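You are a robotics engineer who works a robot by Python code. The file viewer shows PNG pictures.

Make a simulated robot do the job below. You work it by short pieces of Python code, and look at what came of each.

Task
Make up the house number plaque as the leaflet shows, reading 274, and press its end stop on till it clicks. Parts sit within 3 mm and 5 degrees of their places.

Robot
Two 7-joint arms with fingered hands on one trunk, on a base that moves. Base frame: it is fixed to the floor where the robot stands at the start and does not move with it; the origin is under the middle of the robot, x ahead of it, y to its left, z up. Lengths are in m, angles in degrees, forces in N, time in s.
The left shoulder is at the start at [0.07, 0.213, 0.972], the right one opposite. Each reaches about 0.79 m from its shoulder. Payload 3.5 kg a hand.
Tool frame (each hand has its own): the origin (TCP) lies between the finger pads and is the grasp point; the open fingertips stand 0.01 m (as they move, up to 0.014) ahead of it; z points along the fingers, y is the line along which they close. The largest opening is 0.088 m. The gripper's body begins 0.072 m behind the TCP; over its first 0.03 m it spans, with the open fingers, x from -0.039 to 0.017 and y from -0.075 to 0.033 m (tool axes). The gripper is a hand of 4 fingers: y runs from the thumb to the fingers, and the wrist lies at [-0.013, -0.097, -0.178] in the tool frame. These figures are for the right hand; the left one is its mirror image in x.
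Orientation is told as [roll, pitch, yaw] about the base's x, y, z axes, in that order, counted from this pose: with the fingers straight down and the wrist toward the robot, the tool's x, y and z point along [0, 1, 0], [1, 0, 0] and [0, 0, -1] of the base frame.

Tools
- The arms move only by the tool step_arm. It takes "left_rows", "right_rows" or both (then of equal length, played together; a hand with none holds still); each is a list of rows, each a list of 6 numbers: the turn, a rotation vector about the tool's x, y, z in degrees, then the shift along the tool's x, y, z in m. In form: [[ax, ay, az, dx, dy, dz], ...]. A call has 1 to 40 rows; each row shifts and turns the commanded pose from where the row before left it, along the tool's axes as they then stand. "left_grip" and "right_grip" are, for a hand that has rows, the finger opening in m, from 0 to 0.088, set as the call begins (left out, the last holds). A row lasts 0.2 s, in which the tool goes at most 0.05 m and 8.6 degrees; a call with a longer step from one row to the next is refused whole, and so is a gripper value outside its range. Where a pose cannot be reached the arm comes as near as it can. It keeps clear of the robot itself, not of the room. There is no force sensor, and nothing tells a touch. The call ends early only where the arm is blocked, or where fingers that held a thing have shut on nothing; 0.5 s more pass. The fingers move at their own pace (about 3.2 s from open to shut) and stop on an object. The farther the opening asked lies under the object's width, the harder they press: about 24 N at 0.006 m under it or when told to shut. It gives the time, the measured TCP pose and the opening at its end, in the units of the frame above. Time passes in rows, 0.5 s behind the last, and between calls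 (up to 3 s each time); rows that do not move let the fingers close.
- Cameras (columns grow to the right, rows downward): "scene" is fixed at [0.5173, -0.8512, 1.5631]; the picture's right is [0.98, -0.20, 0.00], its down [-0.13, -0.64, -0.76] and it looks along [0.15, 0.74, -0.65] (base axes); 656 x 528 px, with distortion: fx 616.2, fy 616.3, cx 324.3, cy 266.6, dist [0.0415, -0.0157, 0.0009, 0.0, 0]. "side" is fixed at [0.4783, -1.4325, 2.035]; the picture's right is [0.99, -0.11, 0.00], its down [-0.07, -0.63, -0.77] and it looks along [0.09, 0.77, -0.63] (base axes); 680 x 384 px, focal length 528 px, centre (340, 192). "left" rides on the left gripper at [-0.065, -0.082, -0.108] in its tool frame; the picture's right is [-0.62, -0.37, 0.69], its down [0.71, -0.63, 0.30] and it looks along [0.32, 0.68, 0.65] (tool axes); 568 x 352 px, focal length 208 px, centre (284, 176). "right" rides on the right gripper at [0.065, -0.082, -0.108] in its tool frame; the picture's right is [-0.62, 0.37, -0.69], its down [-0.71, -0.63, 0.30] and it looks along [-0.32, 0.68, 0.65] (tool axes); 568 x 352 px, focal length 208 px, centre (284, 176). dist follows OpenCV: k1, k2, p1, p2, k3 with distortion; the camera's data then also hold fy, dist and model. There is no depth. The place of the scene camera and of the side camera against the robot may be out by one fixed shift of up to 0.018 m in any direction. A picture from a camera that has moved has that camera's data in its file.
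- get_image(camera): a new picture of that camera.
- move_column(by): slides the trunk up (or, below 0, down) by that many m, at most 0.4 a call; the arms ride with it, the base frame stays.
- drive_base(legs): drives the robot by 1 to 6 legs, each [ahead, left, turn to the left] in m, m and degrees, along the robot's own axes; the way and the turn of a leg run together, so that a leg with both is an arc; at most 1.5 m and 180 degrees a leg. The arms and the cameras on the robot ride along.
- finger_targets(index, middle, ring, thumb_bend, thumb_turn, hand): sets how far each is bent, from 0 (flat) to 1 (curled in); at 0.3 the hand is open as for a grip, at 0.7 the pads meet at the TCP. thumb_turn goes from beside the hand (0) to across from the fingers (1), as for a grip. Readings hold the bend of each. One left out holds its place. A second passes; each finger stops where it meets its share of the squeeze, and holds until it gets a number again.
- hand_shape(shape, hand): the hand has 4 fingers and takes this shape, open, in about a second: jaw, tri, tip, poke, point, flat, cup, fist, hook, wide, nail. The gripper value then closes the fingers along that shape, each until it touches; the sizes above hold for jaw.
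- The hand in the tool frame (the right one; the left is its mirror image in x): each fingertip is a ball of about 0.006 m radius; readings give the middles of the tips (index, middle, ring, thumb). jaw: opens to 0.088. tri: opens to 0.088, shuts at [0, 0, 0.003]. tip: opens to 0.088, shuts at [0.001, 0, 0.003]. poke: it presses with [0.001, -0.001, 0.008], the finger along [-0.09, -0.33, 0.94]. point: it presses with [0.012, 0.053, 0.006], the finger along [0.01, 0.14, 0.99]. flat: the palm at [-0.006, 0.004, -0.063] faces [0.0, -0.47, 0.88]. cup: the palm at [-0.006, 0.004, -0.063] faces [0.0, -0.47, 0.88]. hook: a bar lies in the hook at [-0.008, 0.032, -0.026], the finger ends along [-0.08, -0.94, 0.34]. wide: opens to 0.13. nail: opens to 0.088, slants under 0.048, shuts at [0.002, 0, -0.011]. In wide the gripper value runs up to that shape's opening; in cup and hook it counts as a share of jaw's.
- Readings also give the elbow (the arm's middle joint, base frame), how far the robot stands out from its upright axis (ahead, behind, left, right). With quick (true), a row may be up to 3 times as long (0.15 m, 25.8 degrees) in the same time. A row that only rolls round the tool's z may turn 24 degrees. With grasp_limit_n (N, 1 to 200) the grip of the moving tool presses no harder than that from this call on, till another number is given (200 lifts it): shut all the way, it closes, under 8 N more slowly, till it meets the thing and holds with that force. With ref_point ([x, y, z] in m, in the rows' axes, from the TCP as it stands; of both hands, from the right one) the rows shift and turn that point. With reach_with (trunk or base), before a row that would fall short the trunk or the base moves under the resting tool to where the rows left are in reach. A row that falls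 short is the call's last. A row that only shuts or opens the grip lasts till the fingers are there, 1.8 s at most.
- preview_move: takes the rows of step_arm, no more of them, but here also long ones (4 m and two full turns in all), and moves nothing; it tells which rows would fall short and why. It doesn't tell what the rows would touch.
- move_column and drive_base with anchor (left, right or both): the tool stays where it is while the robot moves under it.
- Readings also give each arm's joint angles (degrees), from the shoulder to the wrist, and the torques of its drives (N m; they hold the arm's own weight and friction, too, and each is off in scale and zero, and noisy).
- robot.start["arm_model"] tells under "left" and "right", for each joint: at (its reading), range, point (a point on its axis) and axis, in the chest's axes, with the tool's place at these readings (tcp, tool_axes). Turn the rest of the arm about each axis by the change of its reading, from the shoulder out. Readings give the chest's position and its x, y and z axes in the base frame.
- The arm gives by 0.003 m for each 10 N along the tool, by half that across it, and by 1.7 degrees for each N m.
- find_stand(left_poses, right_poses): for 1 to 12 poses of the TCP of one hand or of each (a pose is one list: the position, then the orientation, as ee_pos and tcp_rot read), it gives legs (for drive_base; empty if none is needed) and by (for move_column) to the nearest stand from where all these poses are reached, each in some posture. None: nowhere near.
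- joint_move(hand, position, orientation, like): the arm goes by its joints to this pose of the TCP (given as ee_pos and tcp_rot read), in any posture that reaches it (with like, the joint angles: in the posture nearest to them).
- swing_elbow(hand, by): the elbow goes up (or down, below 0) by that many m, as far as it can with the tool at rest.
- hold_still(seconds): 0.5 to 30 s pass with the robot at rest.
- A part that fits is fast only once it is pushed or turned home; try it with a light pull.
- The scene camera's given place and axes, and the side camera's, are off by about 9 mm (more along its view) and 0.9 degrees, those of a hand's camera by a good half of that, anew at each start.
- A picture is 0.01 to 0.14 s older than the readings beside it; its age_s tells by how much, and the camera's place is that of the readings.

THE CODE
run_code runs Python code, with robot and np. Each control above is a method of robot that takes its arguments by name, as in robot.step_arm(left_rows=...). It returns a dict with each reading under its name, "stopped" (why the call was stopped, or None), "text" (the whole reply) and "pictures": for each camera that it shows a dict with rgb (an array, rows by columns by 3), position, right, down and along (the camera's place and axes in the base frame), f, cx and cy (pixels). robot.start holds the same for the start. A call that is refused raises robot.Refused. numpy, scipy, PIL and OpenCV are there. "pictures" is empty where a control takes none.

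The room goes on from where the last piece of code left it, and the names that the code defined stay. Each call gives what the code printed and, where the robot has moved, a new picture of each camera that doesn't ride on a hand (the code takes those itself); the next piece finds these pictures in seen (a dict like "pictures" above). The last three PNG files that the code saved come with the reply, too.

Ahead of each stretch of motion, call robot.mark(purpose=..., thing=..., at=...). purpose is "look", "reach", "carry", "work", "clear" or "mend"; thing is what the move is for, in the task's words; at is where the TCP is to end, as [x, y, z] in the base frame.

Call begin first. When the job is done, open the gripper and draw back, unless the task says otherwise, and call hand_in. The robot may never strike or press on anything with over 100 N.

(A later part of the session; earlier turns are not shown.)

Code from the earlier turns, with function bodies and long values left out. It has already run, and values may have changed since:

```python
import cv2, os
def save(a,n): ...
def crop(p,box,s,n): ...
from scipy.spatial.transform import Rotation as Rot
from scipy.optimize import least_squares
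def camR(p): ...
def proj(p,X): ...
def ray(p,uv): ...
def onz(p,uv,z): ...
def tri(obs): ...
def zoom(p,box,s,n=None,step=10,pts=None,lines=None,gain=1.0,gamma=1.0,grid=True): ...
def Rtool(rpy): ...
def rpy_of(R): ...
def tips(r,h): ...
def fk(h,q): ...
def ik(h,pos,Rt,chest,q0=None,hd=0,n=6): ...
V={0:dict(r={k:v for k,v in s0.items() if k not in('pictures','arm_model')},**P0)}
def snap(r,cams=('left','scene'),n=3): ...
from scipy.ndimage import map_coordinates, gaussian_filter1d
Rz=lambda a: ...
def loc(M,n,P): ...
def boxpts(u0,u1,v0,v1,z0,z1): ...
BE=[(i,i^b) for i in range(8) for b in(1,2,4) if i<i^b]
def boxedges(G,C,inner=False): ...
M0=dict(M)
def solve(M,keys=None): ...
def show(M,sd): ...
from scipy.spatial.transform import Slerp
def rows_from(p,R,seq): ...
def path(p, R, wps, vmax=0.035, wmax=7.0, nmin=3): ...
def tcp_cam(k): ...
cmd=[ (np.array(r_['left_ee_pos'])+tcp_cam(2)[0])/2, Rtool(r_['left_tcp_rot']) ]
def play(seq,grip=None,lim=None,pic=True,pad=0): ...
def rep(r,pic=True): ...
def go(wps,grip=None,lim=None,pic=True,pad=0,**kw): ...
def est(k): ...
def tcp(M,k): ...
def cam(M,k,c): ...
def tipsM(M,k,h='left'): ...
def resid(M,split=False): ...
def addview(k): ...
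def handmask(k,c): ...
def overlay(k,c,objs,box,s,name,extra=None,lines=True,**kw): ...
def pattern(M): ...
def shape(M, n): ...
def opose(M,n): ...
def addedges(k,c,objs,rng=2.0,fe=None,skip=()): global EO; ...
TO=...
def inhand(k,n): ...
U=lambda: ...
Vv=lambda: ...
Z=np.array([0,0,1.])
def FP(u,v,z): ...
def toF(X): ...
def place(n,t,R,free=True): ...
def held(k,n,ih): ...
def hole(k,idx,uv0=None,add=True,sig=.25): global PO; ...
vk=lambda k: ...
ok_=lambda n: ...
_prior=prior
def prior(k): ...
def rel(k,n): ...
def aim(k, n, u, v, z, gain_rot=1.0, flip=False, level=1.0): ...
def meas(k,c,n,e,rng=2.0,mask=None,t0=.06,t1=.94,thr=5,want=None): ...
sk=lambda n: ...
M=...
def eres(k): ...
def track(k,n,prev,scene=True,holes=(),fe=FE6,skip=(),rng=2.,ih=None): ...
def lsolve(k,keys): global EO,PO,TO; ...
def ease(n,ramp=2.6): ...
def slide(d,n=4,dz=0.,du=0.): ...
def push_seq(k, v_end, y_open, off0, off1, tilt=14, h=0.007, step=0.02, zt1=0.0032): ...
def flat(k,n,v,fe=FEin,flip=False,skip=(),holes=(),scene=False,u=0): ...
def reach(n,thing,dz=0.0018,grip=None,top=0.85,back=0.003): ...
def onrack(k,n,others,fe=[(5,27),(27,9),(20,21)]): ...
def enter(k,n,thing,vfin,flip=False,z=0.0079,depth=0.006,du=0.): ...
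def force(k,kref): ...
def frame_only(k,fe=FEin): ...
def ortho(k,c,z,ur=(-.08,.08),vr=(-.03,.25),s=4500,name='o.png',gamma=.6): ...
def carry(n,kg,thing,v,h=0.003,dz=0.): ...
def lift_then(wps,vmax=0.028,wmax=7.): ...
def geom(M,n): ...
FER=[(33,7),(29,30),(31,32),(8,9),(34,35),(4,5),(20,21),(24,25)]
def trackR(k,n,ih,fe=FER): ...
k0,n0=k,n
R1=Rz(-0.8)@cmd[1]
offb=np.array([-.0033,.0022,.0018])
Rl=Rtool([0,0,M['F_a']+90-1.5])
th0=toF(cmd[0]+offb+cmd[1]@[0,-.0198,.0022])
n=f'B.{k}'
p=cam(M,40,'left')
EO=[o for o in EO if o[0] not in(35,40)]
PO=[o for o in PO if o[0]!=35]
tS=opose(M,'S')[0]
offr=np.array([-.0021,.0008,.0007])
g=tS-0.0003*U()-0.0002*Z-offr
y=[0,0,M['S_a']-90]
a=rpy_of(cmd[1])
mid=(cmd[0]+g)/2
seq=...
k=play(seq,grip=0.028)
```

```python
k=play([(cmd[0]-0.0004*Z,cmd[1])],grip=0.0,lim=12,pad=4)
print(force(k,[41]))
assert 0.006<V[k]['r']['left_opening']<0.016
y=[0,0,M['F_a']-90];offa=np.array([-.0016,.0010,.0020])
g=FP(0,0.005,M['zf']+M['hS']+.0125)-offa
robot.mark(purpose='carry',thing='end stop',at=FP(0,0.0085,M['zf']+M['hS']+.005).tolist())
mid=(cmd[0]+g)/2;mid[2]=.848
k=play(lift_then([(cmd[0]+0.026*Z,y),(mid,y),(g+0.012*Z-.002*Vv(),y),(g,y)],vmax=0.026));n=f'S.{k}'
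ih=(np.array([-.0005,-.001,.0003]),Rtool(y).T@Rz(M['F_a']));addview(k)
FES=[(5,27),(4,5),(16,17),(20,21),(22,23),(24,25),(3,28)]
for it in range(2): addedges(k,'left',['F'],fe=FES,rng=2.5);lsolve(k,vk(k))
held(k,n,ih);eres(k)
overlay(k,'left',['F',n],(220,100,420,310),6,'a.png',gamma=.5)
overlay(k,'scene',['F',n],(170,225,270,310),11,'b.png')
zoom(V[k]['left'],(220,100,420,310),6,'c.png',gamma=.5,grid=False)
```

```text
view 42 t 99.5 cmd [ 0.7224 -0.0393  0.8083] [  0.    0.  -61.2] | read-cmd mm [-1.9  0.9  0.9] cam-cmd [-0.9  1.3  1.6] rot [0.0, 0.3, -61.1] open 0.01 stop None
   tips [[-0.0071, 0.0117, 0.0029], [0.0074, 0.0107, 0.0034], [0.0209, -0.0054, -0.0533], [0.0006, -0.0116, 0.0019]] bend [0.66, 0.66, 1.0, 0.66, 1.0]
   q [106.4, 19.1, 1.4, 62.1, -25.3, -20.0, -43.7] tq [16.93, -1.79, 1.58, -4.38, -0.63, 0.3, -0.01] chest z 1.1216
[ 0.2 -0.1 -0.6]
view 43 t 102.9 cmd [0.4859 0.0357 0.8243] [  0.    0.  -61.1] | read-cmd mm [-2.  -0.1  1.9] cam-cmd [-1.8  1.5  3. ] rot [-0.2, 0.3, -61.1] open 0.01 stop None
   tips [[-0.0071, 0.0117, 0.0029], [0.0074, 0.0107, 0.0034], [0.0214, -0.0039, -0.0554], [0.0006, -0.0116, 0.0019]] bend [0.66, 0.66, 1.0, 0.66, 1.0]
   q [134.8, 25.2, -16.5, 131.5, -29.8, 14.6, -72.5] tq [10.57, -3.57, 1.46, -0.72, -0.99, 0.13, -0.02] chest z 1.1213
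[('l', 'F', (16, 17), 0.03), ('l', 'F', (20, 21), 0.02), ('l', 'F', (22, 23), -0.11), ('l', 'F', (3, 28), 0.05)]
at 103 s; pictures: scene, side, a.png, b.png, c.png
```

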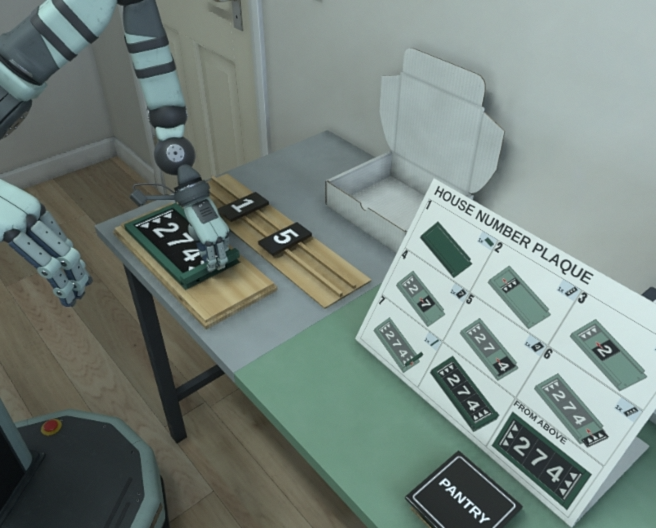

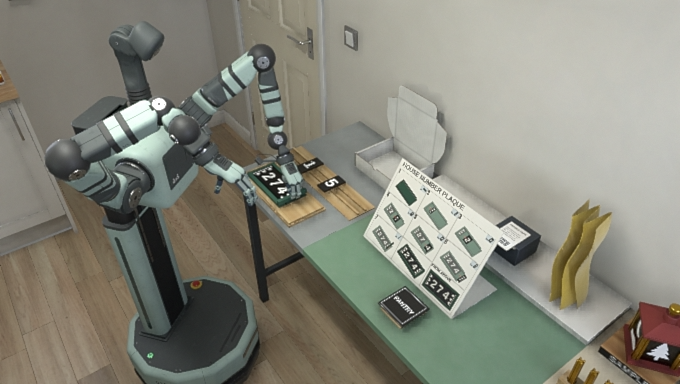

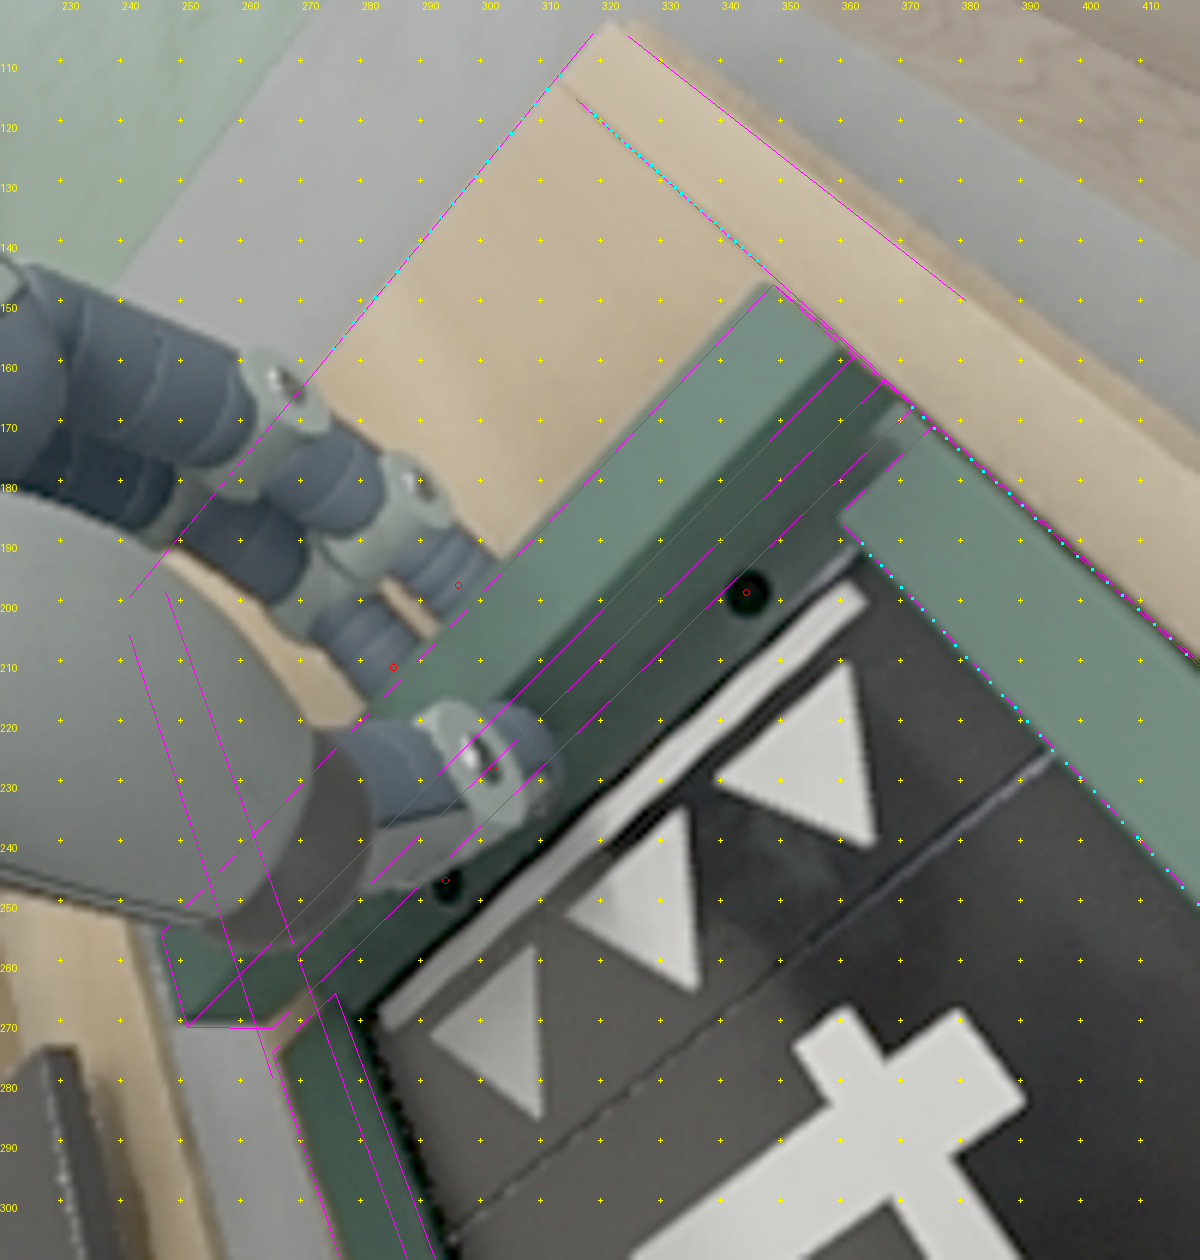

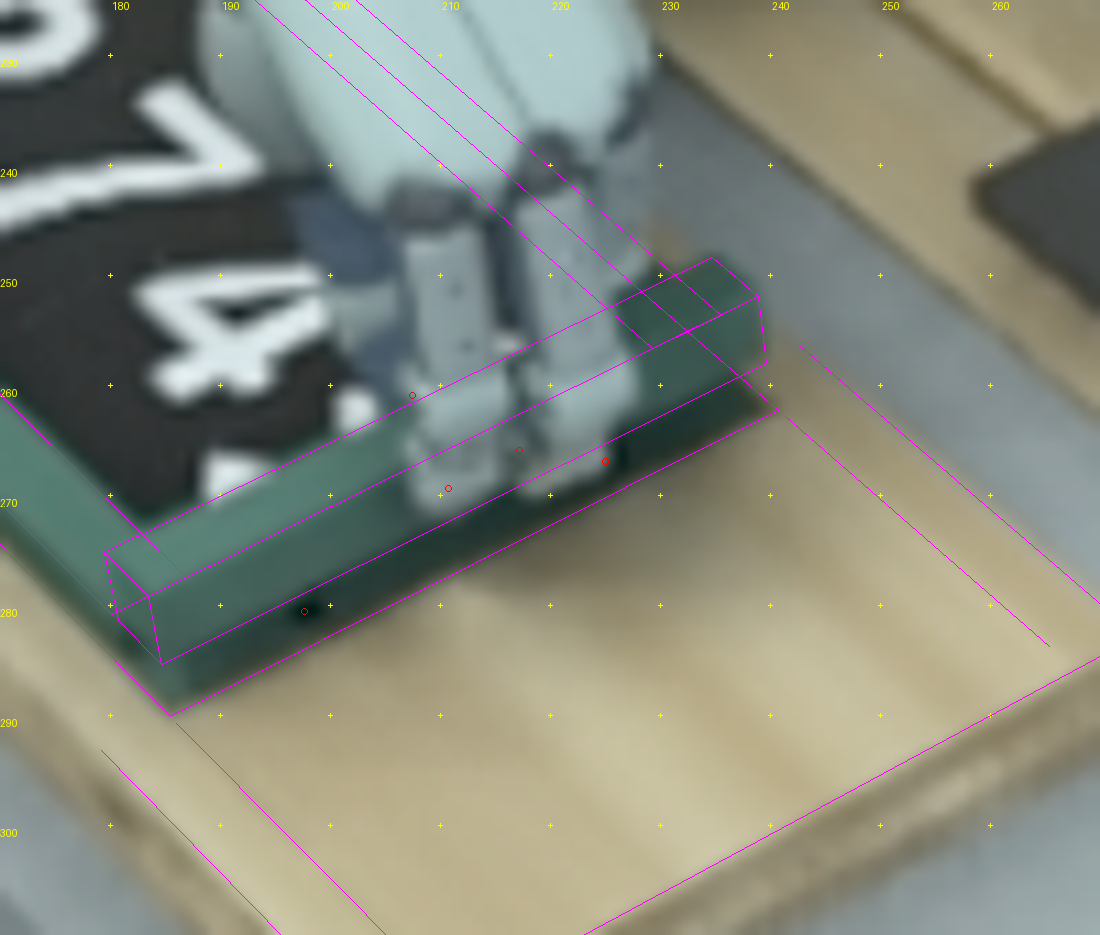

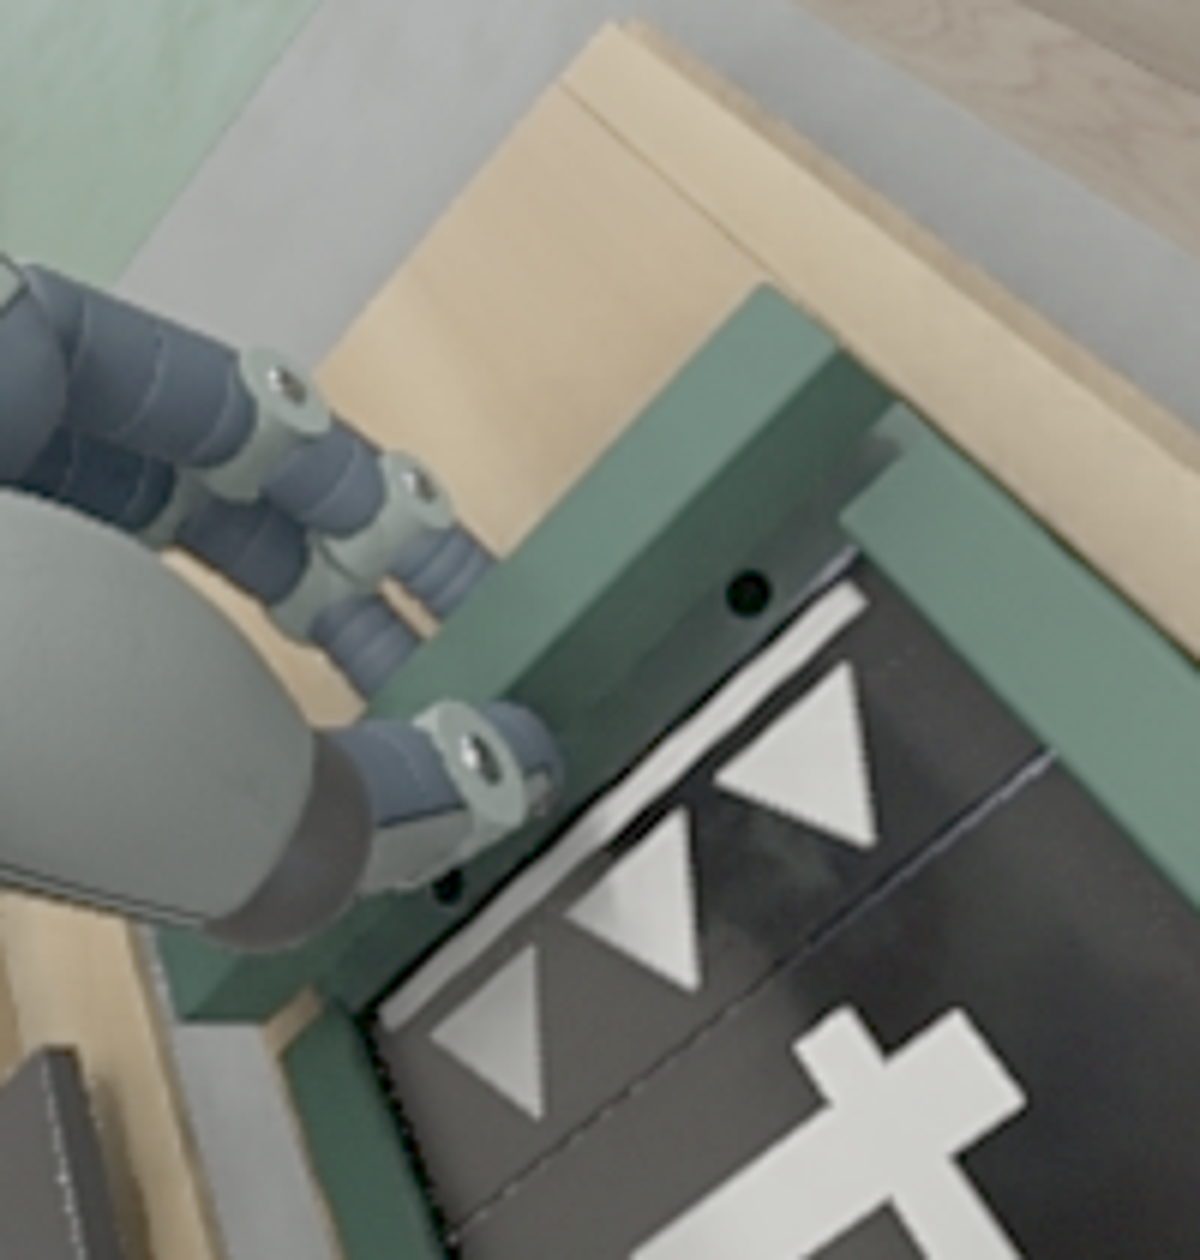

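```python
_handmask=handmask
def handmask(k,c):
    if c=='left' and V[k]['r']['left_opening']<0.016 and V[k]['r']['left_shape']=='tri':
        m=np.zeros((352,568),np.uint8)
        cv2.fillPoly(m,[np.array([(0,180),(70,190),(150,155),(205,135),(228,140),(270,155),(294,174),(307,192),(286,216),(304,213),(318,224),(316,238),(301,249),(284,252),(274,260),(260,261),(248,256),(195,252),(140,340),(135,352),(0,352)])],1);return m
    return _handmask(k,c)
def addS(k,n,rng=2.):
    addedges(k,'left',[n],rng=rng,skip=[(n,(2,6)),(n,(5,7))]);m=handmask(k,'left')
    for e,kw in[((3,7),dict(t1=.45)),((3,7),dict(t0=.80,t1=.97)),((2,6),dict(t0=.86,t1=.98)),((5,7),dict(t0=.3,t1=.9))]:
        o=meas(k,'left',n,e,rng,m,thr=3,**kw)
        if o: EO.append(o)
    addedges(k,'scene',[n],skip=[(n,e) for e in BE])
    for e,kw in[((3,7),dict(t0=.08,t1=.45)),((1,5),dict(t0=.04,t1=.38)),((0,4),dict(t0=.05,t1=.4))]:
        o=meas(k,'scene',n,e,1.5,None,thr=3,**kw)
        if o: EO.append(o)
def darkhole(k,idx):
    p=cam(M,k,'left');c=geom(M,'F')[idx];img=p['rgb'].astype(float).mean(2)
    for it in range(3):
        pts=[];rr=np.arange(.0015,.0050,.00008)
        for a in np.radians(np.arange(0,360,12)):
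            X=c+rr[:,None]*[np.cos(a),np.sin(a),0];q=proj(p,X)-.5
            pts.append(X[np.argmax(gaussian_filter1d(map_coordinates(img,[q[:,1],q[:,0]],order=1),5,order=1)),:2])
        pts=np.array(pts);r=least_squares(lambda x:(np.linalg.norm(pts-x,axis=1)-.0031)*1e3,c[:2],loss='cauchy',f_scale=.15,x_scale=1e-3);c=np.r_[r.x,M['zf']]
    return toF(c)[:2]*1e3
def fitS(k,n):
    for it in range(3):
        addedges(k,'left',['F'],fe=FES);addS(k,n,2.5 if it==0 else 1.5);sd=lsolve(k,vk(k)+ok_(n))
    rel(k,n);eres(k);t,R=opose(M,n)
    print('peg roots',(toF(t+np.array([[-.03,0,-M['hS']],[.03,0,-M['hS']]])@R.T)*1e3).round(2).tolist(),{q:round(v,4) for q,v in sd.items() if q.startswith(n)})
def prior(k): return (2.5 if k.startswith('S.') else .7) if k.endswith(('_r','_p')) else _prior(k)
fitS(k,n);print('holes',darkhole(k,12),darkhole(k,13))
overlay(k,'left',['F',n],(235,135,385,290),8,'a.png',gamma=.5)
overlay(k,'scene',['F',n],(170,235,255,300),13,'b.png')
ims=[zoom(V[35]['left'],(275,130,325,180),12,gamma=.45,pts=proj(cam(M,35,'left'),[opose(M,'S')[0]+Rz(M['S_a'])@[-.03,0,-M['hS']-d] for d in(0,.004,.008)])),zoom(V[17]['left'],(255,95,305,145),12,gamma=.45,pts=proj(cam(M,17,'left'),[opose(M,'S')[0]+Rz(M['S_a'])@[-.03,0,-M['hS']-d] for d in(0,.004,.008)]))]
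save(np.hstack([np.array(i) for i in ims]),'c.png')
```

```text
S.43 top centre in frame mm [-1.2   5.14 28.67] rpy [2.54 0.08 0.44] | in hand [-0.81 -0.41 -1.2 ] | true-cmd [-1.82  0.58  2.06] [-0.16  0.36  0.13]
  tips [[-7.5, -7.0, 24.5], [7.0, -5.9, 24.0], [0.2, 16.4, 25.6]]
[('l', 'F', (4, 5), -0.06), ('l', 'F', (16, 17), 0.04), ('l', 'F', (20, 21), 0.08), ('l', 'F', (22, 23), -0.13), ('l', 'F', (3, 28), 0.04), ('l', 'S.43', (0, 1), 0.16), ('l', 'S.43', (0, 2), 0.1), ('l', 'S.43', (1, 5), -0.26), ('l', 'S.43', (6, 7), 0.16), ('l', 'S.43', (3, 7), 0.22), ('l', 'S.43', (3, 7), -0.14), ('l', 'S.43', (2, 6), -0.03), ('l', 'S.43', (5, 7), 0.16), ('s', 'S.43', (3, 7), -0.01), ('s', 'S.43', (1, 5), -0.03), ('s', 'S.43', (0, 4), 0.04)]
peg roots [[-31.22, 5.57, 13.82], [28.77, 6.03, 13.74]] {'S.43_x': np.float64(0.0002), 'S.43_y': np.float64(0.0001), 'S.43_a': np.float64(0.2094), 'S.43_z': np.float64(0.0002), 'S.43_r': np.float64(0.6282), 'S.43_p': np.float64(0.2923)}
holes [-30.0351   8.2426] [29.6664  8.5395]
at 103 s; pictures: a.png, b.png, c.png
```

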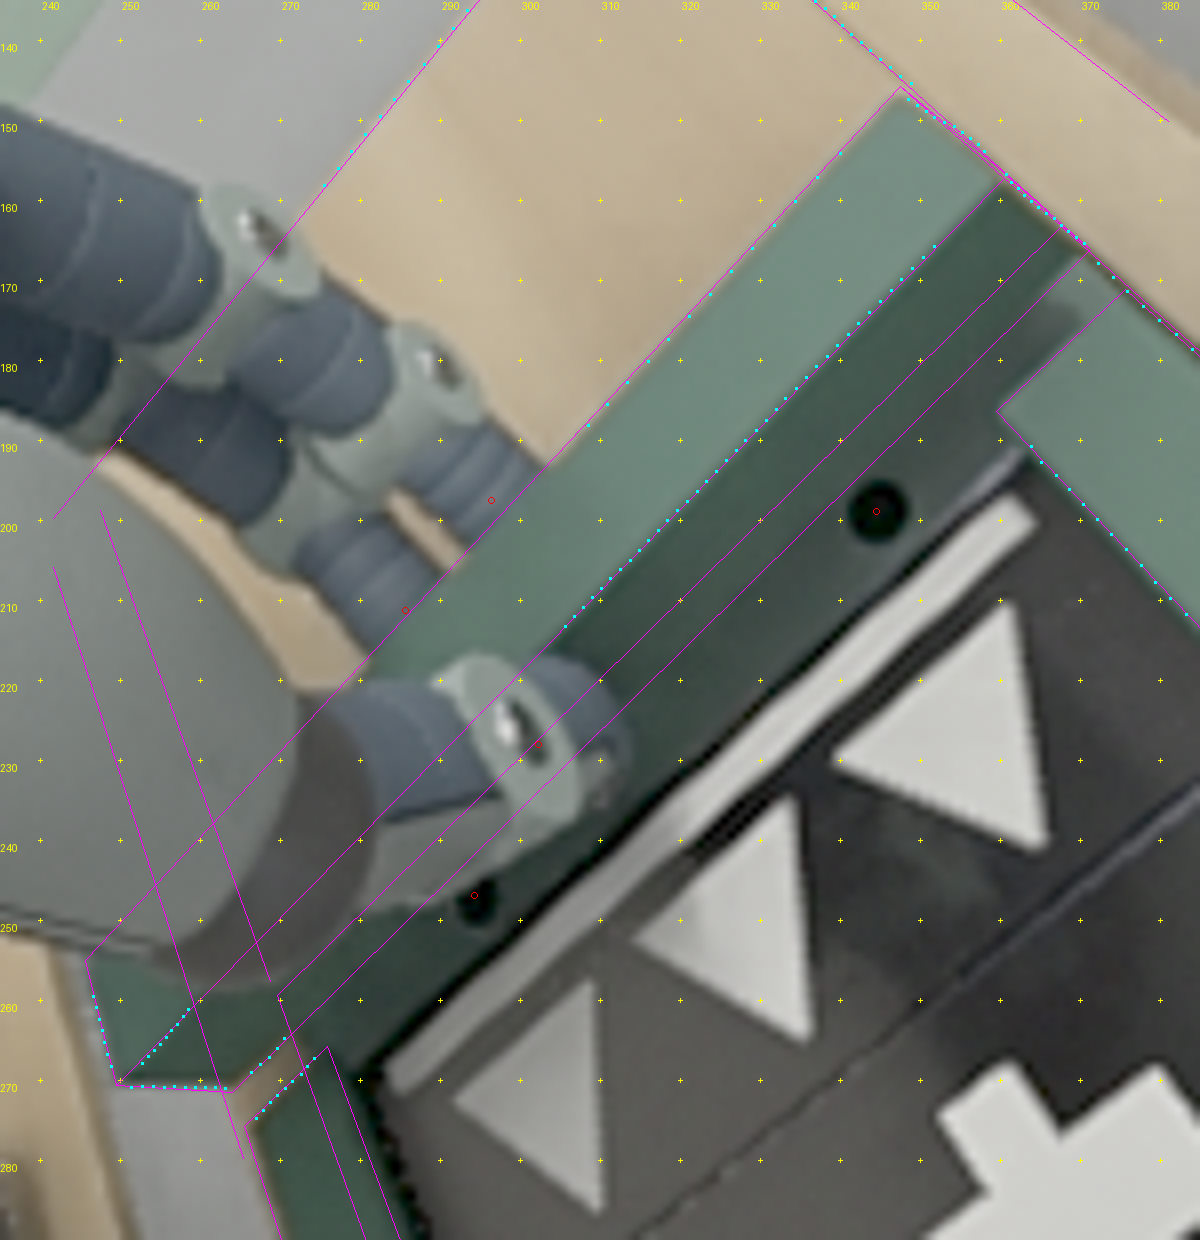

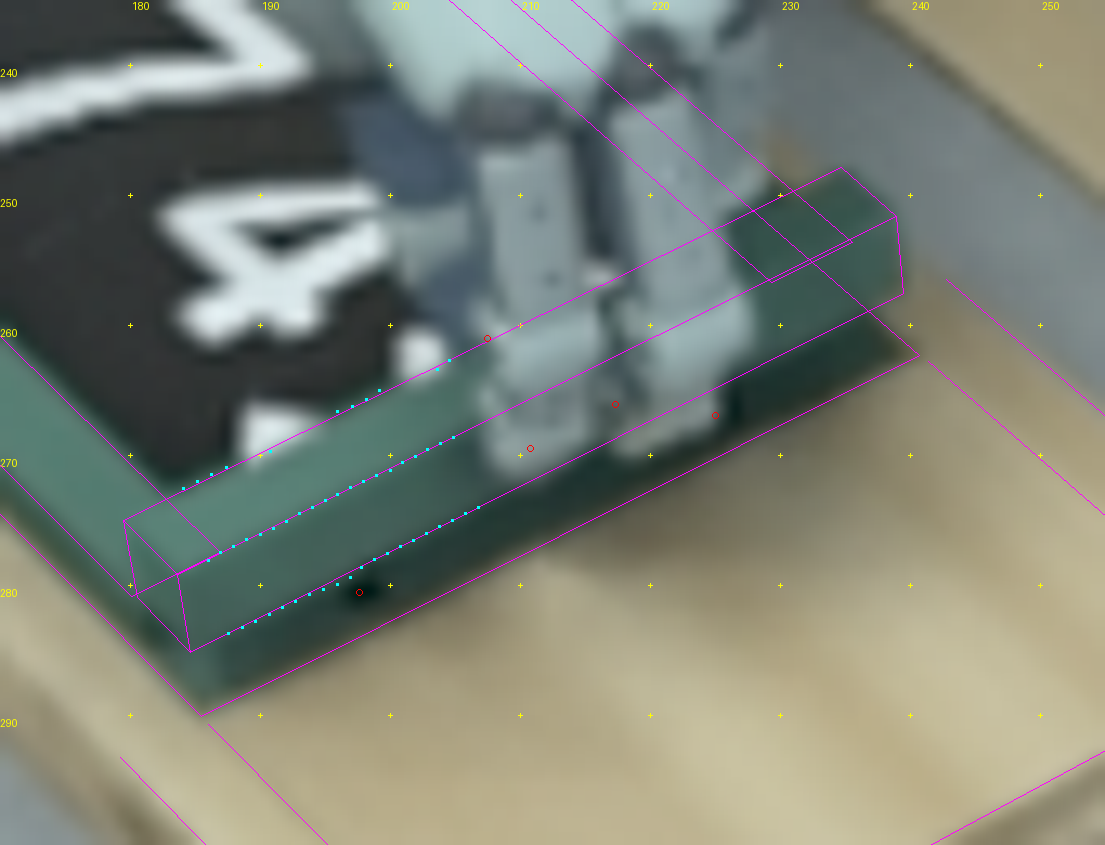

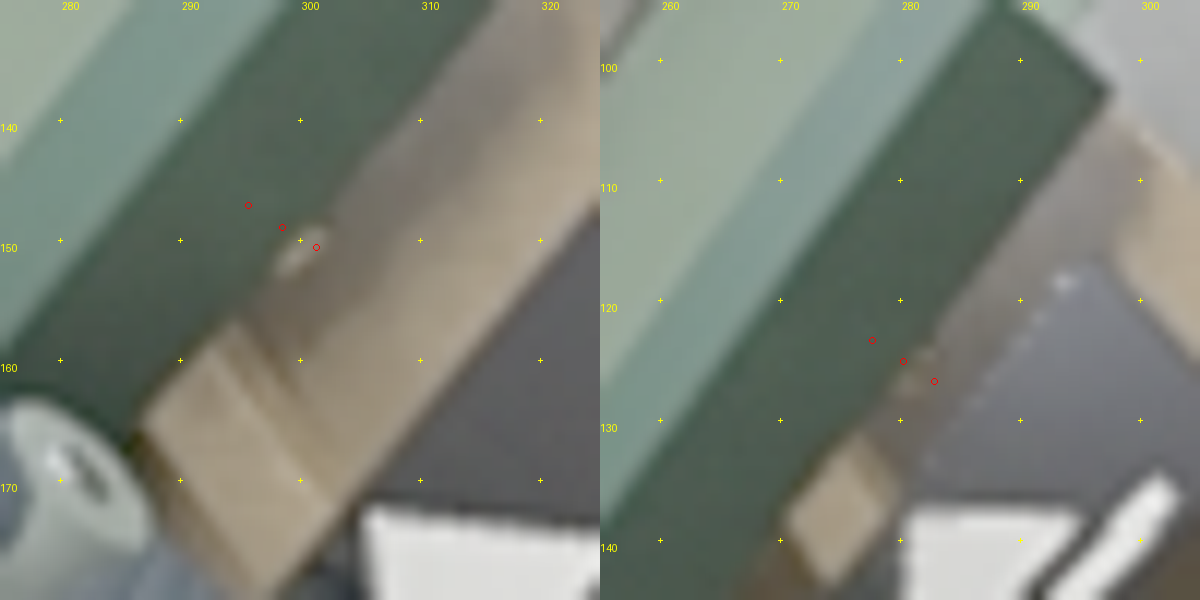

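```python
k0,n0=k,n
w=aim(k0,n0,-0.0001,0.0081,M['hS']+0.0065,level=.75,gain_rot=.8);Rw=Rtool(w[1])
k=play([(w[0]+.004*Z-.0015*Vv(),Rw),(w[0]+.001*Z-.0005*Vv(),Rw),(w[0],Rw)]);n=f'S.{k}'
def nextS(k,n,k0,n0):
    addview(k);d=tcp(M,k0)[0]-V[k0]['cmd'][0]+V[k]['cmd'][0]-est(k)[0]
    if np.linalg.norm(d)<.0025:
        for i in range(3): M[f'left_{k}_{i}']=d[i]*.6;M0[f'left_{k}_{i}']=d[i]*.5
    for it in range(2): addedges(k,'left',['F','B.f'],fe=FES,skip=[('B.f',e) for e in BE]+[]);EO[:]=[o for o in EO if not(o[0]==k and o[2]=='B.f' and o[3] in[(17,18),(19,20)])];lsolve(k,vk(k))
    held(k,n,inhand(k0,n0));fitS(k,n)
place('B.f',FP(0,.0325,0),Rz(M['F_a']+180),free=False)
for it in range(3): addedges(k0,'left',['B.f'],skip=[('B.f',e) for e in BE]);lsolve(k0,ok_('B.f'))
lsolve(k0,ok_('B.f')+vk(k0)+ok_(n0));rel(k0,'B.f');rel(k0,n0);print('holes',darkhole(k0,12),darkhole(k0,13))
nextS(k,n,k0,n0);print(force(k,[k0]))
overlay(k,'left',['F',n],(235,135,385,290),8,'a.png',gamma=.5)
overlay(k,'scene',['F',n],(170,235,255,300),13,'b.png')
```

```text
view 44 t 103.8 cmd [0.4855 0.0388 0.8171] [  0.1  -1.9 -61.5] | read-cmd mm [-1.7  1.1  2.5] cam-cmd [-1.7  2.4  2.7] rot [0.0, -1.6, -61.6] open 0.01 stop None
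   tips [[-0.0071, 0.0117, 0.0029], [0.0074, 0.0107, 0.0034], [0.0209, -0.0035, -0.055], [0.0006, -0.0116, 0.0019]] bend [0.66, 0.66, 1.0, 0.66, 1.0]
   q [132.9, 28.5, -17.2, 131.1, -32.4, 15.3, -77.3] tq [9.87, -3.74, 1.79, -0.04, -1.05, 0.14, -0.04] chest z 1.1213
B.f top centre in frame mm [ 0.92 31.39  8.  ] rpy [  0.     0.   179.82] | in hand [  1.45 -26.31  19.98] | true-cmd [-1.95  0.74  2.39] [-0.13  0.39  0.13]
  tips [[-7.5, -6.8, 24.8], [7.0, -5.7, 24.3], [0.1, 16.6, 26.0]]
S.43 top centre in frame mm [-1.27  5.21 28.83] rpy [ 2.5  -0.15  0.58] | in hand [-0.84 -0.28 -1.03] | true-cmd [-1.95  0.74  2.39] [-0.13  0.39  0.13]
  tips [[-7.5, -6.8, 24.8], [7.0, -5.7, 24.3], [0.1, 16.6, 26.0]]
holes [-29.9565   8.2804] [29.8954  8.5823]
S.44 top centre in frame mm [-1.59  8.81 22.47] rpy [ 2.61 -1.63  1.43] | in hand [-2.67 -0.86 -1.64] | true-cmd [-1.6   0.96  2.69] [-0.04  0.26 -0.  ]
  tips [[-6.1, -3.9, 18.3], [8.4, -3.0, 17.8], [1.7, 19.4, 18.6]]
[('l', 'B.f', (8, 9), 0.22), ('l', 'B.f', (9, 10), 0.06), ('l', 'B.f', (10, 8), 0.25), ('l', 'B.f', (11, 12), 0.08), ('l', 'B.f', (12, 13), 0.0), ('l', 'B.f', (13, 11), 0.16), ('l', 'B.f', (14, 15), 0.04), ('l', 'B.f', (15, 16), 0.12), ('l', 'B.f', (16, 14), 0.02), ('l', 'F', (5, 27), 0.19), ('l', 'F', (16, 17), 0.06), ('l', 'F', (20, 21), 0.01), ('l', 'F', (22, 23), -0.09), ('l', 'F', (3, 28), 0.06), ('l', 'S.44', (1, 3), -0.46), ('l', 'S.44', (1, 5), 0.02), ('l', 'S.44', (2, 3), -0.41), ('l', 'S.44', (6, 7), 0.4), ('l', 'S.44', (3, 7), 0.02), ('l', 'S.44', (3, 7), -0.05), ('l', 'S.44', (2, 6), -0.52), ('l', 'S.44', (5, 7), 0.41), ('s', 'S.44', (3, 7), 0.14), ('s', 'S.44', (1, 5), -0.11), ('s', 'S.44', (0, 4), 0.12)]
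peg roots [[-31.16, 8.75, 6.73], [28.79, 10.24, 8.43]] {'S.44_x': np.float64(0.0001), 'S.44_y': np.float64(0.0001), 'S.44_a': np.float64(0.1566), 'S.44_z': np.float64(0.0001), 'S.44_r': np.float64(0.6688), 'S.44_p': np.float64(0.191)}
[0.7 1.3 2.2]
at 104 s; pictures: scene, side, a.png, b.png
```

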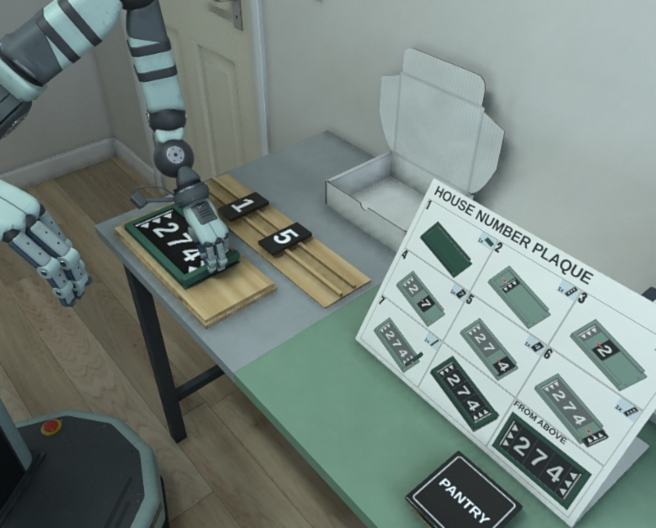

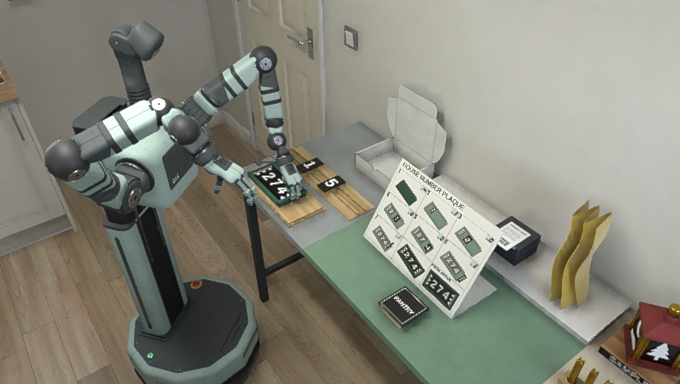

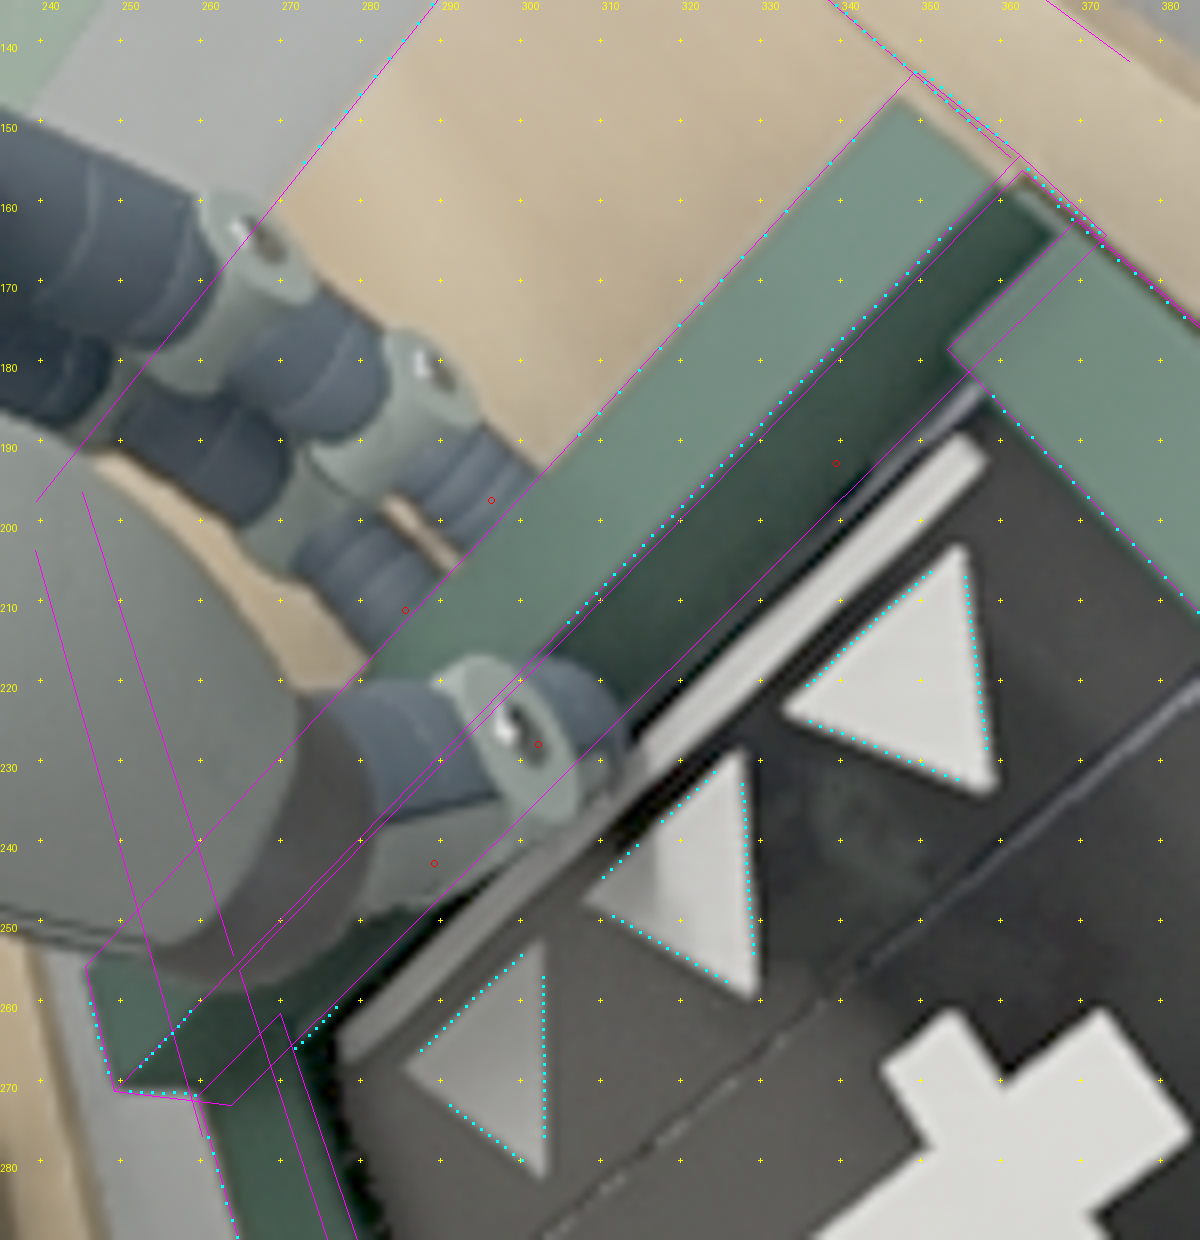

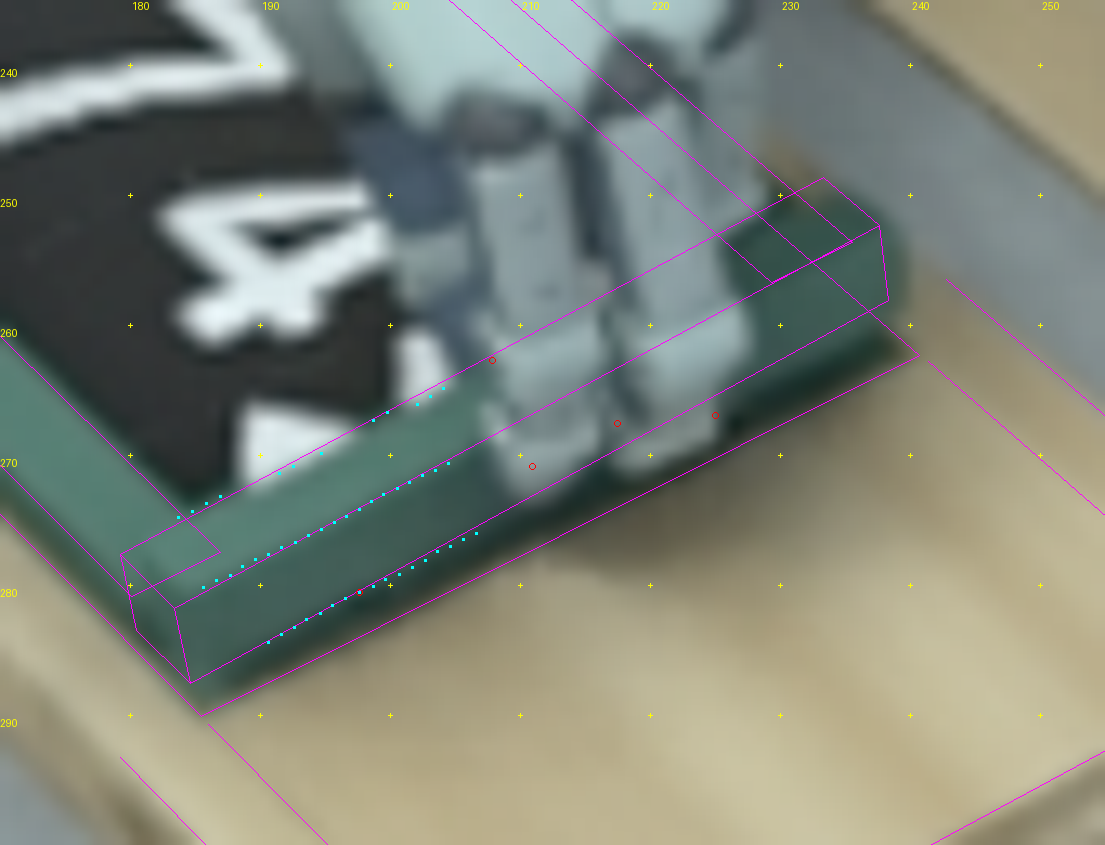

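```python
M['Ls']=.1196;M['ws']=.014;M['hS']=.0149
ih=inhand(43,'S.43');Rn=Rtool([0,0,-90]).T
e=Rot.from_matrix(Rn.T@ih[1]).as_euler('xyz',degrees=True)
for q,v in zip('xyzrpa',list(ih[0]+[.0004,0,.0003])+list(e)): M['S.h_'+q]=v;M0['S.h_'+q]=v
M0['S.h_r']=0;M0['S.h_p']=0
_opose=opose
def opose(M,n):
    if n.startswith('S@'):
        t,R=tcp(M,int(n[2:]));return t+R@[M['S.h_'+q] for q in 'xyz'],R@Rn@Rot.from_euler('xyz',[M['S.h_'+q] for q in 'rpa'],degrees=True).as_matrix()
    return _opose(M,n)
def msolve(ks,keys):
    global EO,PO,TO
    s=EO,PO,TO;EO,PO,TO=[[o for o in x if o[0] in ks] for x in s]
    try: m,sd=solve(M,keys);M.update(m)
    finally: EO,PO,TO=s
    return sd
def addS2(k,n,L,rng=1.2):
    EO[:]=[o for o in EO if not(o[0]==k and o[2][0]=='S')];m=handmask(k,'left')
    for e,kw in L:
        o=meas(k,'left',n,e,rng,m,thr=3,**kw)
        if o: EO.append(o)
    for e,kw in[((3,7),dict(t0=.08,t1=.45)),((1,5),dict(t0=.04,t1=.38)),((0,4),dict(t0=.05,t1=.4))]:
        o=meas(k,'scene',n,e,1.5,None,thr=3,**kw)
        if o: EO.append(o)
base=[((1,5),{}),((3,7),dict(t1=.45)),((3,7),dict(t0=.80,t1=.97)),((5,7),dict(t0=.3,t1=.9))]
def pegs(n):
    t,R=opose(M,n);print('peg tips',(toF(t+np.array([[-.0299,0,-M['hS']-.005],[.0299,0,-M['hS']-.005]])@R.T)*1e3).round(2).tolist())
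for it in range(3):
    addS2(43,'S@43',base+[((2,6),dict(t0=.86,t1=.98)),((6,7),dict(t0=.15,t1=.85))])
    addS2(44,'S@44',base+[((1,3),dict(t0=.12,t1=.8)),((2,3),dict(t0=.2,t1=.9)),((6,7),dict(t0=.42,t1=.9))])
    sd=msolve((43,44),vk(43)+vk(44)+ok_('S.h')+ok_('B.f'))
for j in(43,44): rel(j,f'S@{j}');pegs(f'S@{j}');eres(j)
rel(43,'B.f');print('holes',darkhole(43,12),darkhole(43,13))
overlay(44,'left',['F','S@44'],(235,135,385,290),8,'a.png',gamma=.5)
overlay(44,'scene',['F','S@44'],(170,235,255,300),13,'b.png')
ortho(43,'left',0.008,ur=(-.07,.07),vr=(-.01,.11),s=8000,gamma=.5)
```

```text
cost 31.466078061135033 n 968
cost 30.336654949977653 n 966
cost 29.74601951048364 n 955
S@43 top centre in frame mm [-0.51  5.1  28.54] rpy [2.72 0.13 0.45] | in hand [-0.05 -0.07 -0.68] | true-cmd [-2.02  0.81  2.45] [-0.13  0.38  0.12]
  tips [[-7.5, -6.7, 24.9], [7.0, -5.6, 24.4], [0.1, 16.6, 26.0]]
peg tips [[-30.46, 5.81, 8.73], [29.34, 6.28, 8.6]]
[('l', 'F', (4, 5), -0.12), ('l', 'F', (16, 17), -0.02), ('l', 'F', (20, 21), 0.15), ('l', 'F', (22, 23), -0.19), ('l', 'F', (3, 28), 0.05), ('l', 'B.f', (8, 9), 0.21), ('l', 'B.f', (9, 10), 0.21), ('l', 'B.f', (10, 8), 0.17), ('l', 'B.f', (11, 12), 0.11), ('l', 'B.f', (12, 13), 0.08), ('l', 'B.f', (13, 11), 0.07), ('l', 'B.f', (14, 15), 0.09), ('l', 'B.f', (15, 16), 0.09), ('l', 'B.f', (16, 14), -0.03), ('l', 'B.f', (17, 18), -0.16), ('l', 'B.f', (19, 20), -0.04), ('l', 'S@43', (1, 5), -0.21), ('l', 'S@43', (3, 7), 0.19), ('l', 'S@43', (3, 7), -0.07), ('l', 'S@43', (5, 7), -0.19), ('l', 'S@43', (2, 6), 0.06), ('l', 'S@43', (6, 7), 0.56), ('s', 'S@43', (3, 7), -0.01), ('s', 'S@43', (1, 5), -0.11), ('s', 'S@43', (0, 4), -0.02)]
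S@44 top centre in frame mm [ 1.01  8.05 21.55] rpy [ 0.69 -0.03 -0.01] | in hand [-0.05 -0.07 -0.68] | true-cmd [-1.65  1.02  2.71] [-0.04  0.25  0.01]
  tips [[-6.1, -3.8, 18.3], [8.4, -2.9, 17.8], [1.7, 19.5, 18.6]]
peg tips [[-28.88, 8.3, 1.64], [30.92, 8.28, 1.66]]
[('l', 'B.f', (8, 9), 0.21), ('l', 'B.f', (9, 10), 0.08), ('l', 'B.f', (10, 8), 0.23), ('l', 'B.f', (11, 12), 0.08), ('l', 'B.f', (12, 13), 0.02), ('l', 'B.f', (13, 11), 0.14), ('l', 'B.f', (14, 15), 0.05), ('l', 'B.f', (15, 16), 0.13), ('l', 'B.f', (16, 14), -0.01), ('l', 'F', (5, 27), 0.19), ('l', 'F', (16, 17), 0.03), ('l', 'F', (20, 21), -0.01), ('l', 'F', (22, 23), -0.1), ('l', 'F', (3, 28), 0.03), ('l', 'S@44', (1, 5), -0.22), ('l', 'S@44', (3, 7), 0.25), ('l', 'S@44', (3, 7), -0.27), ('l', 'S@44', (5, 7), 0.44), ('l', 'S@44', (1, 3), -0.23), ('l', 'S@44', (2, 3), -0.23), ('l', 'S@44', (6, 7), -0.24), ('s', 'S@44', (1, 5), 0.03), ('s', 'S@44', (0, 4), 0.0)]
B.f top centre in frame mm [ 0.9  31.45  8.  ] rpy [  0.     0.   179.84] | in hand [  1.46 -26.28  20.03] | true-cmd [-2.02  0.81  2.45] [-0.13  0.38  0.12]
  tips [[-7.5, -6.7, 24.9], [7.0, -5.6, 24.4], [0.1, 16.6, 26.0]]
holes [-29.9702   8.2562] [29.9146  8.6166]
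at 104 s; pictures: a.png, b.png, o.png
```

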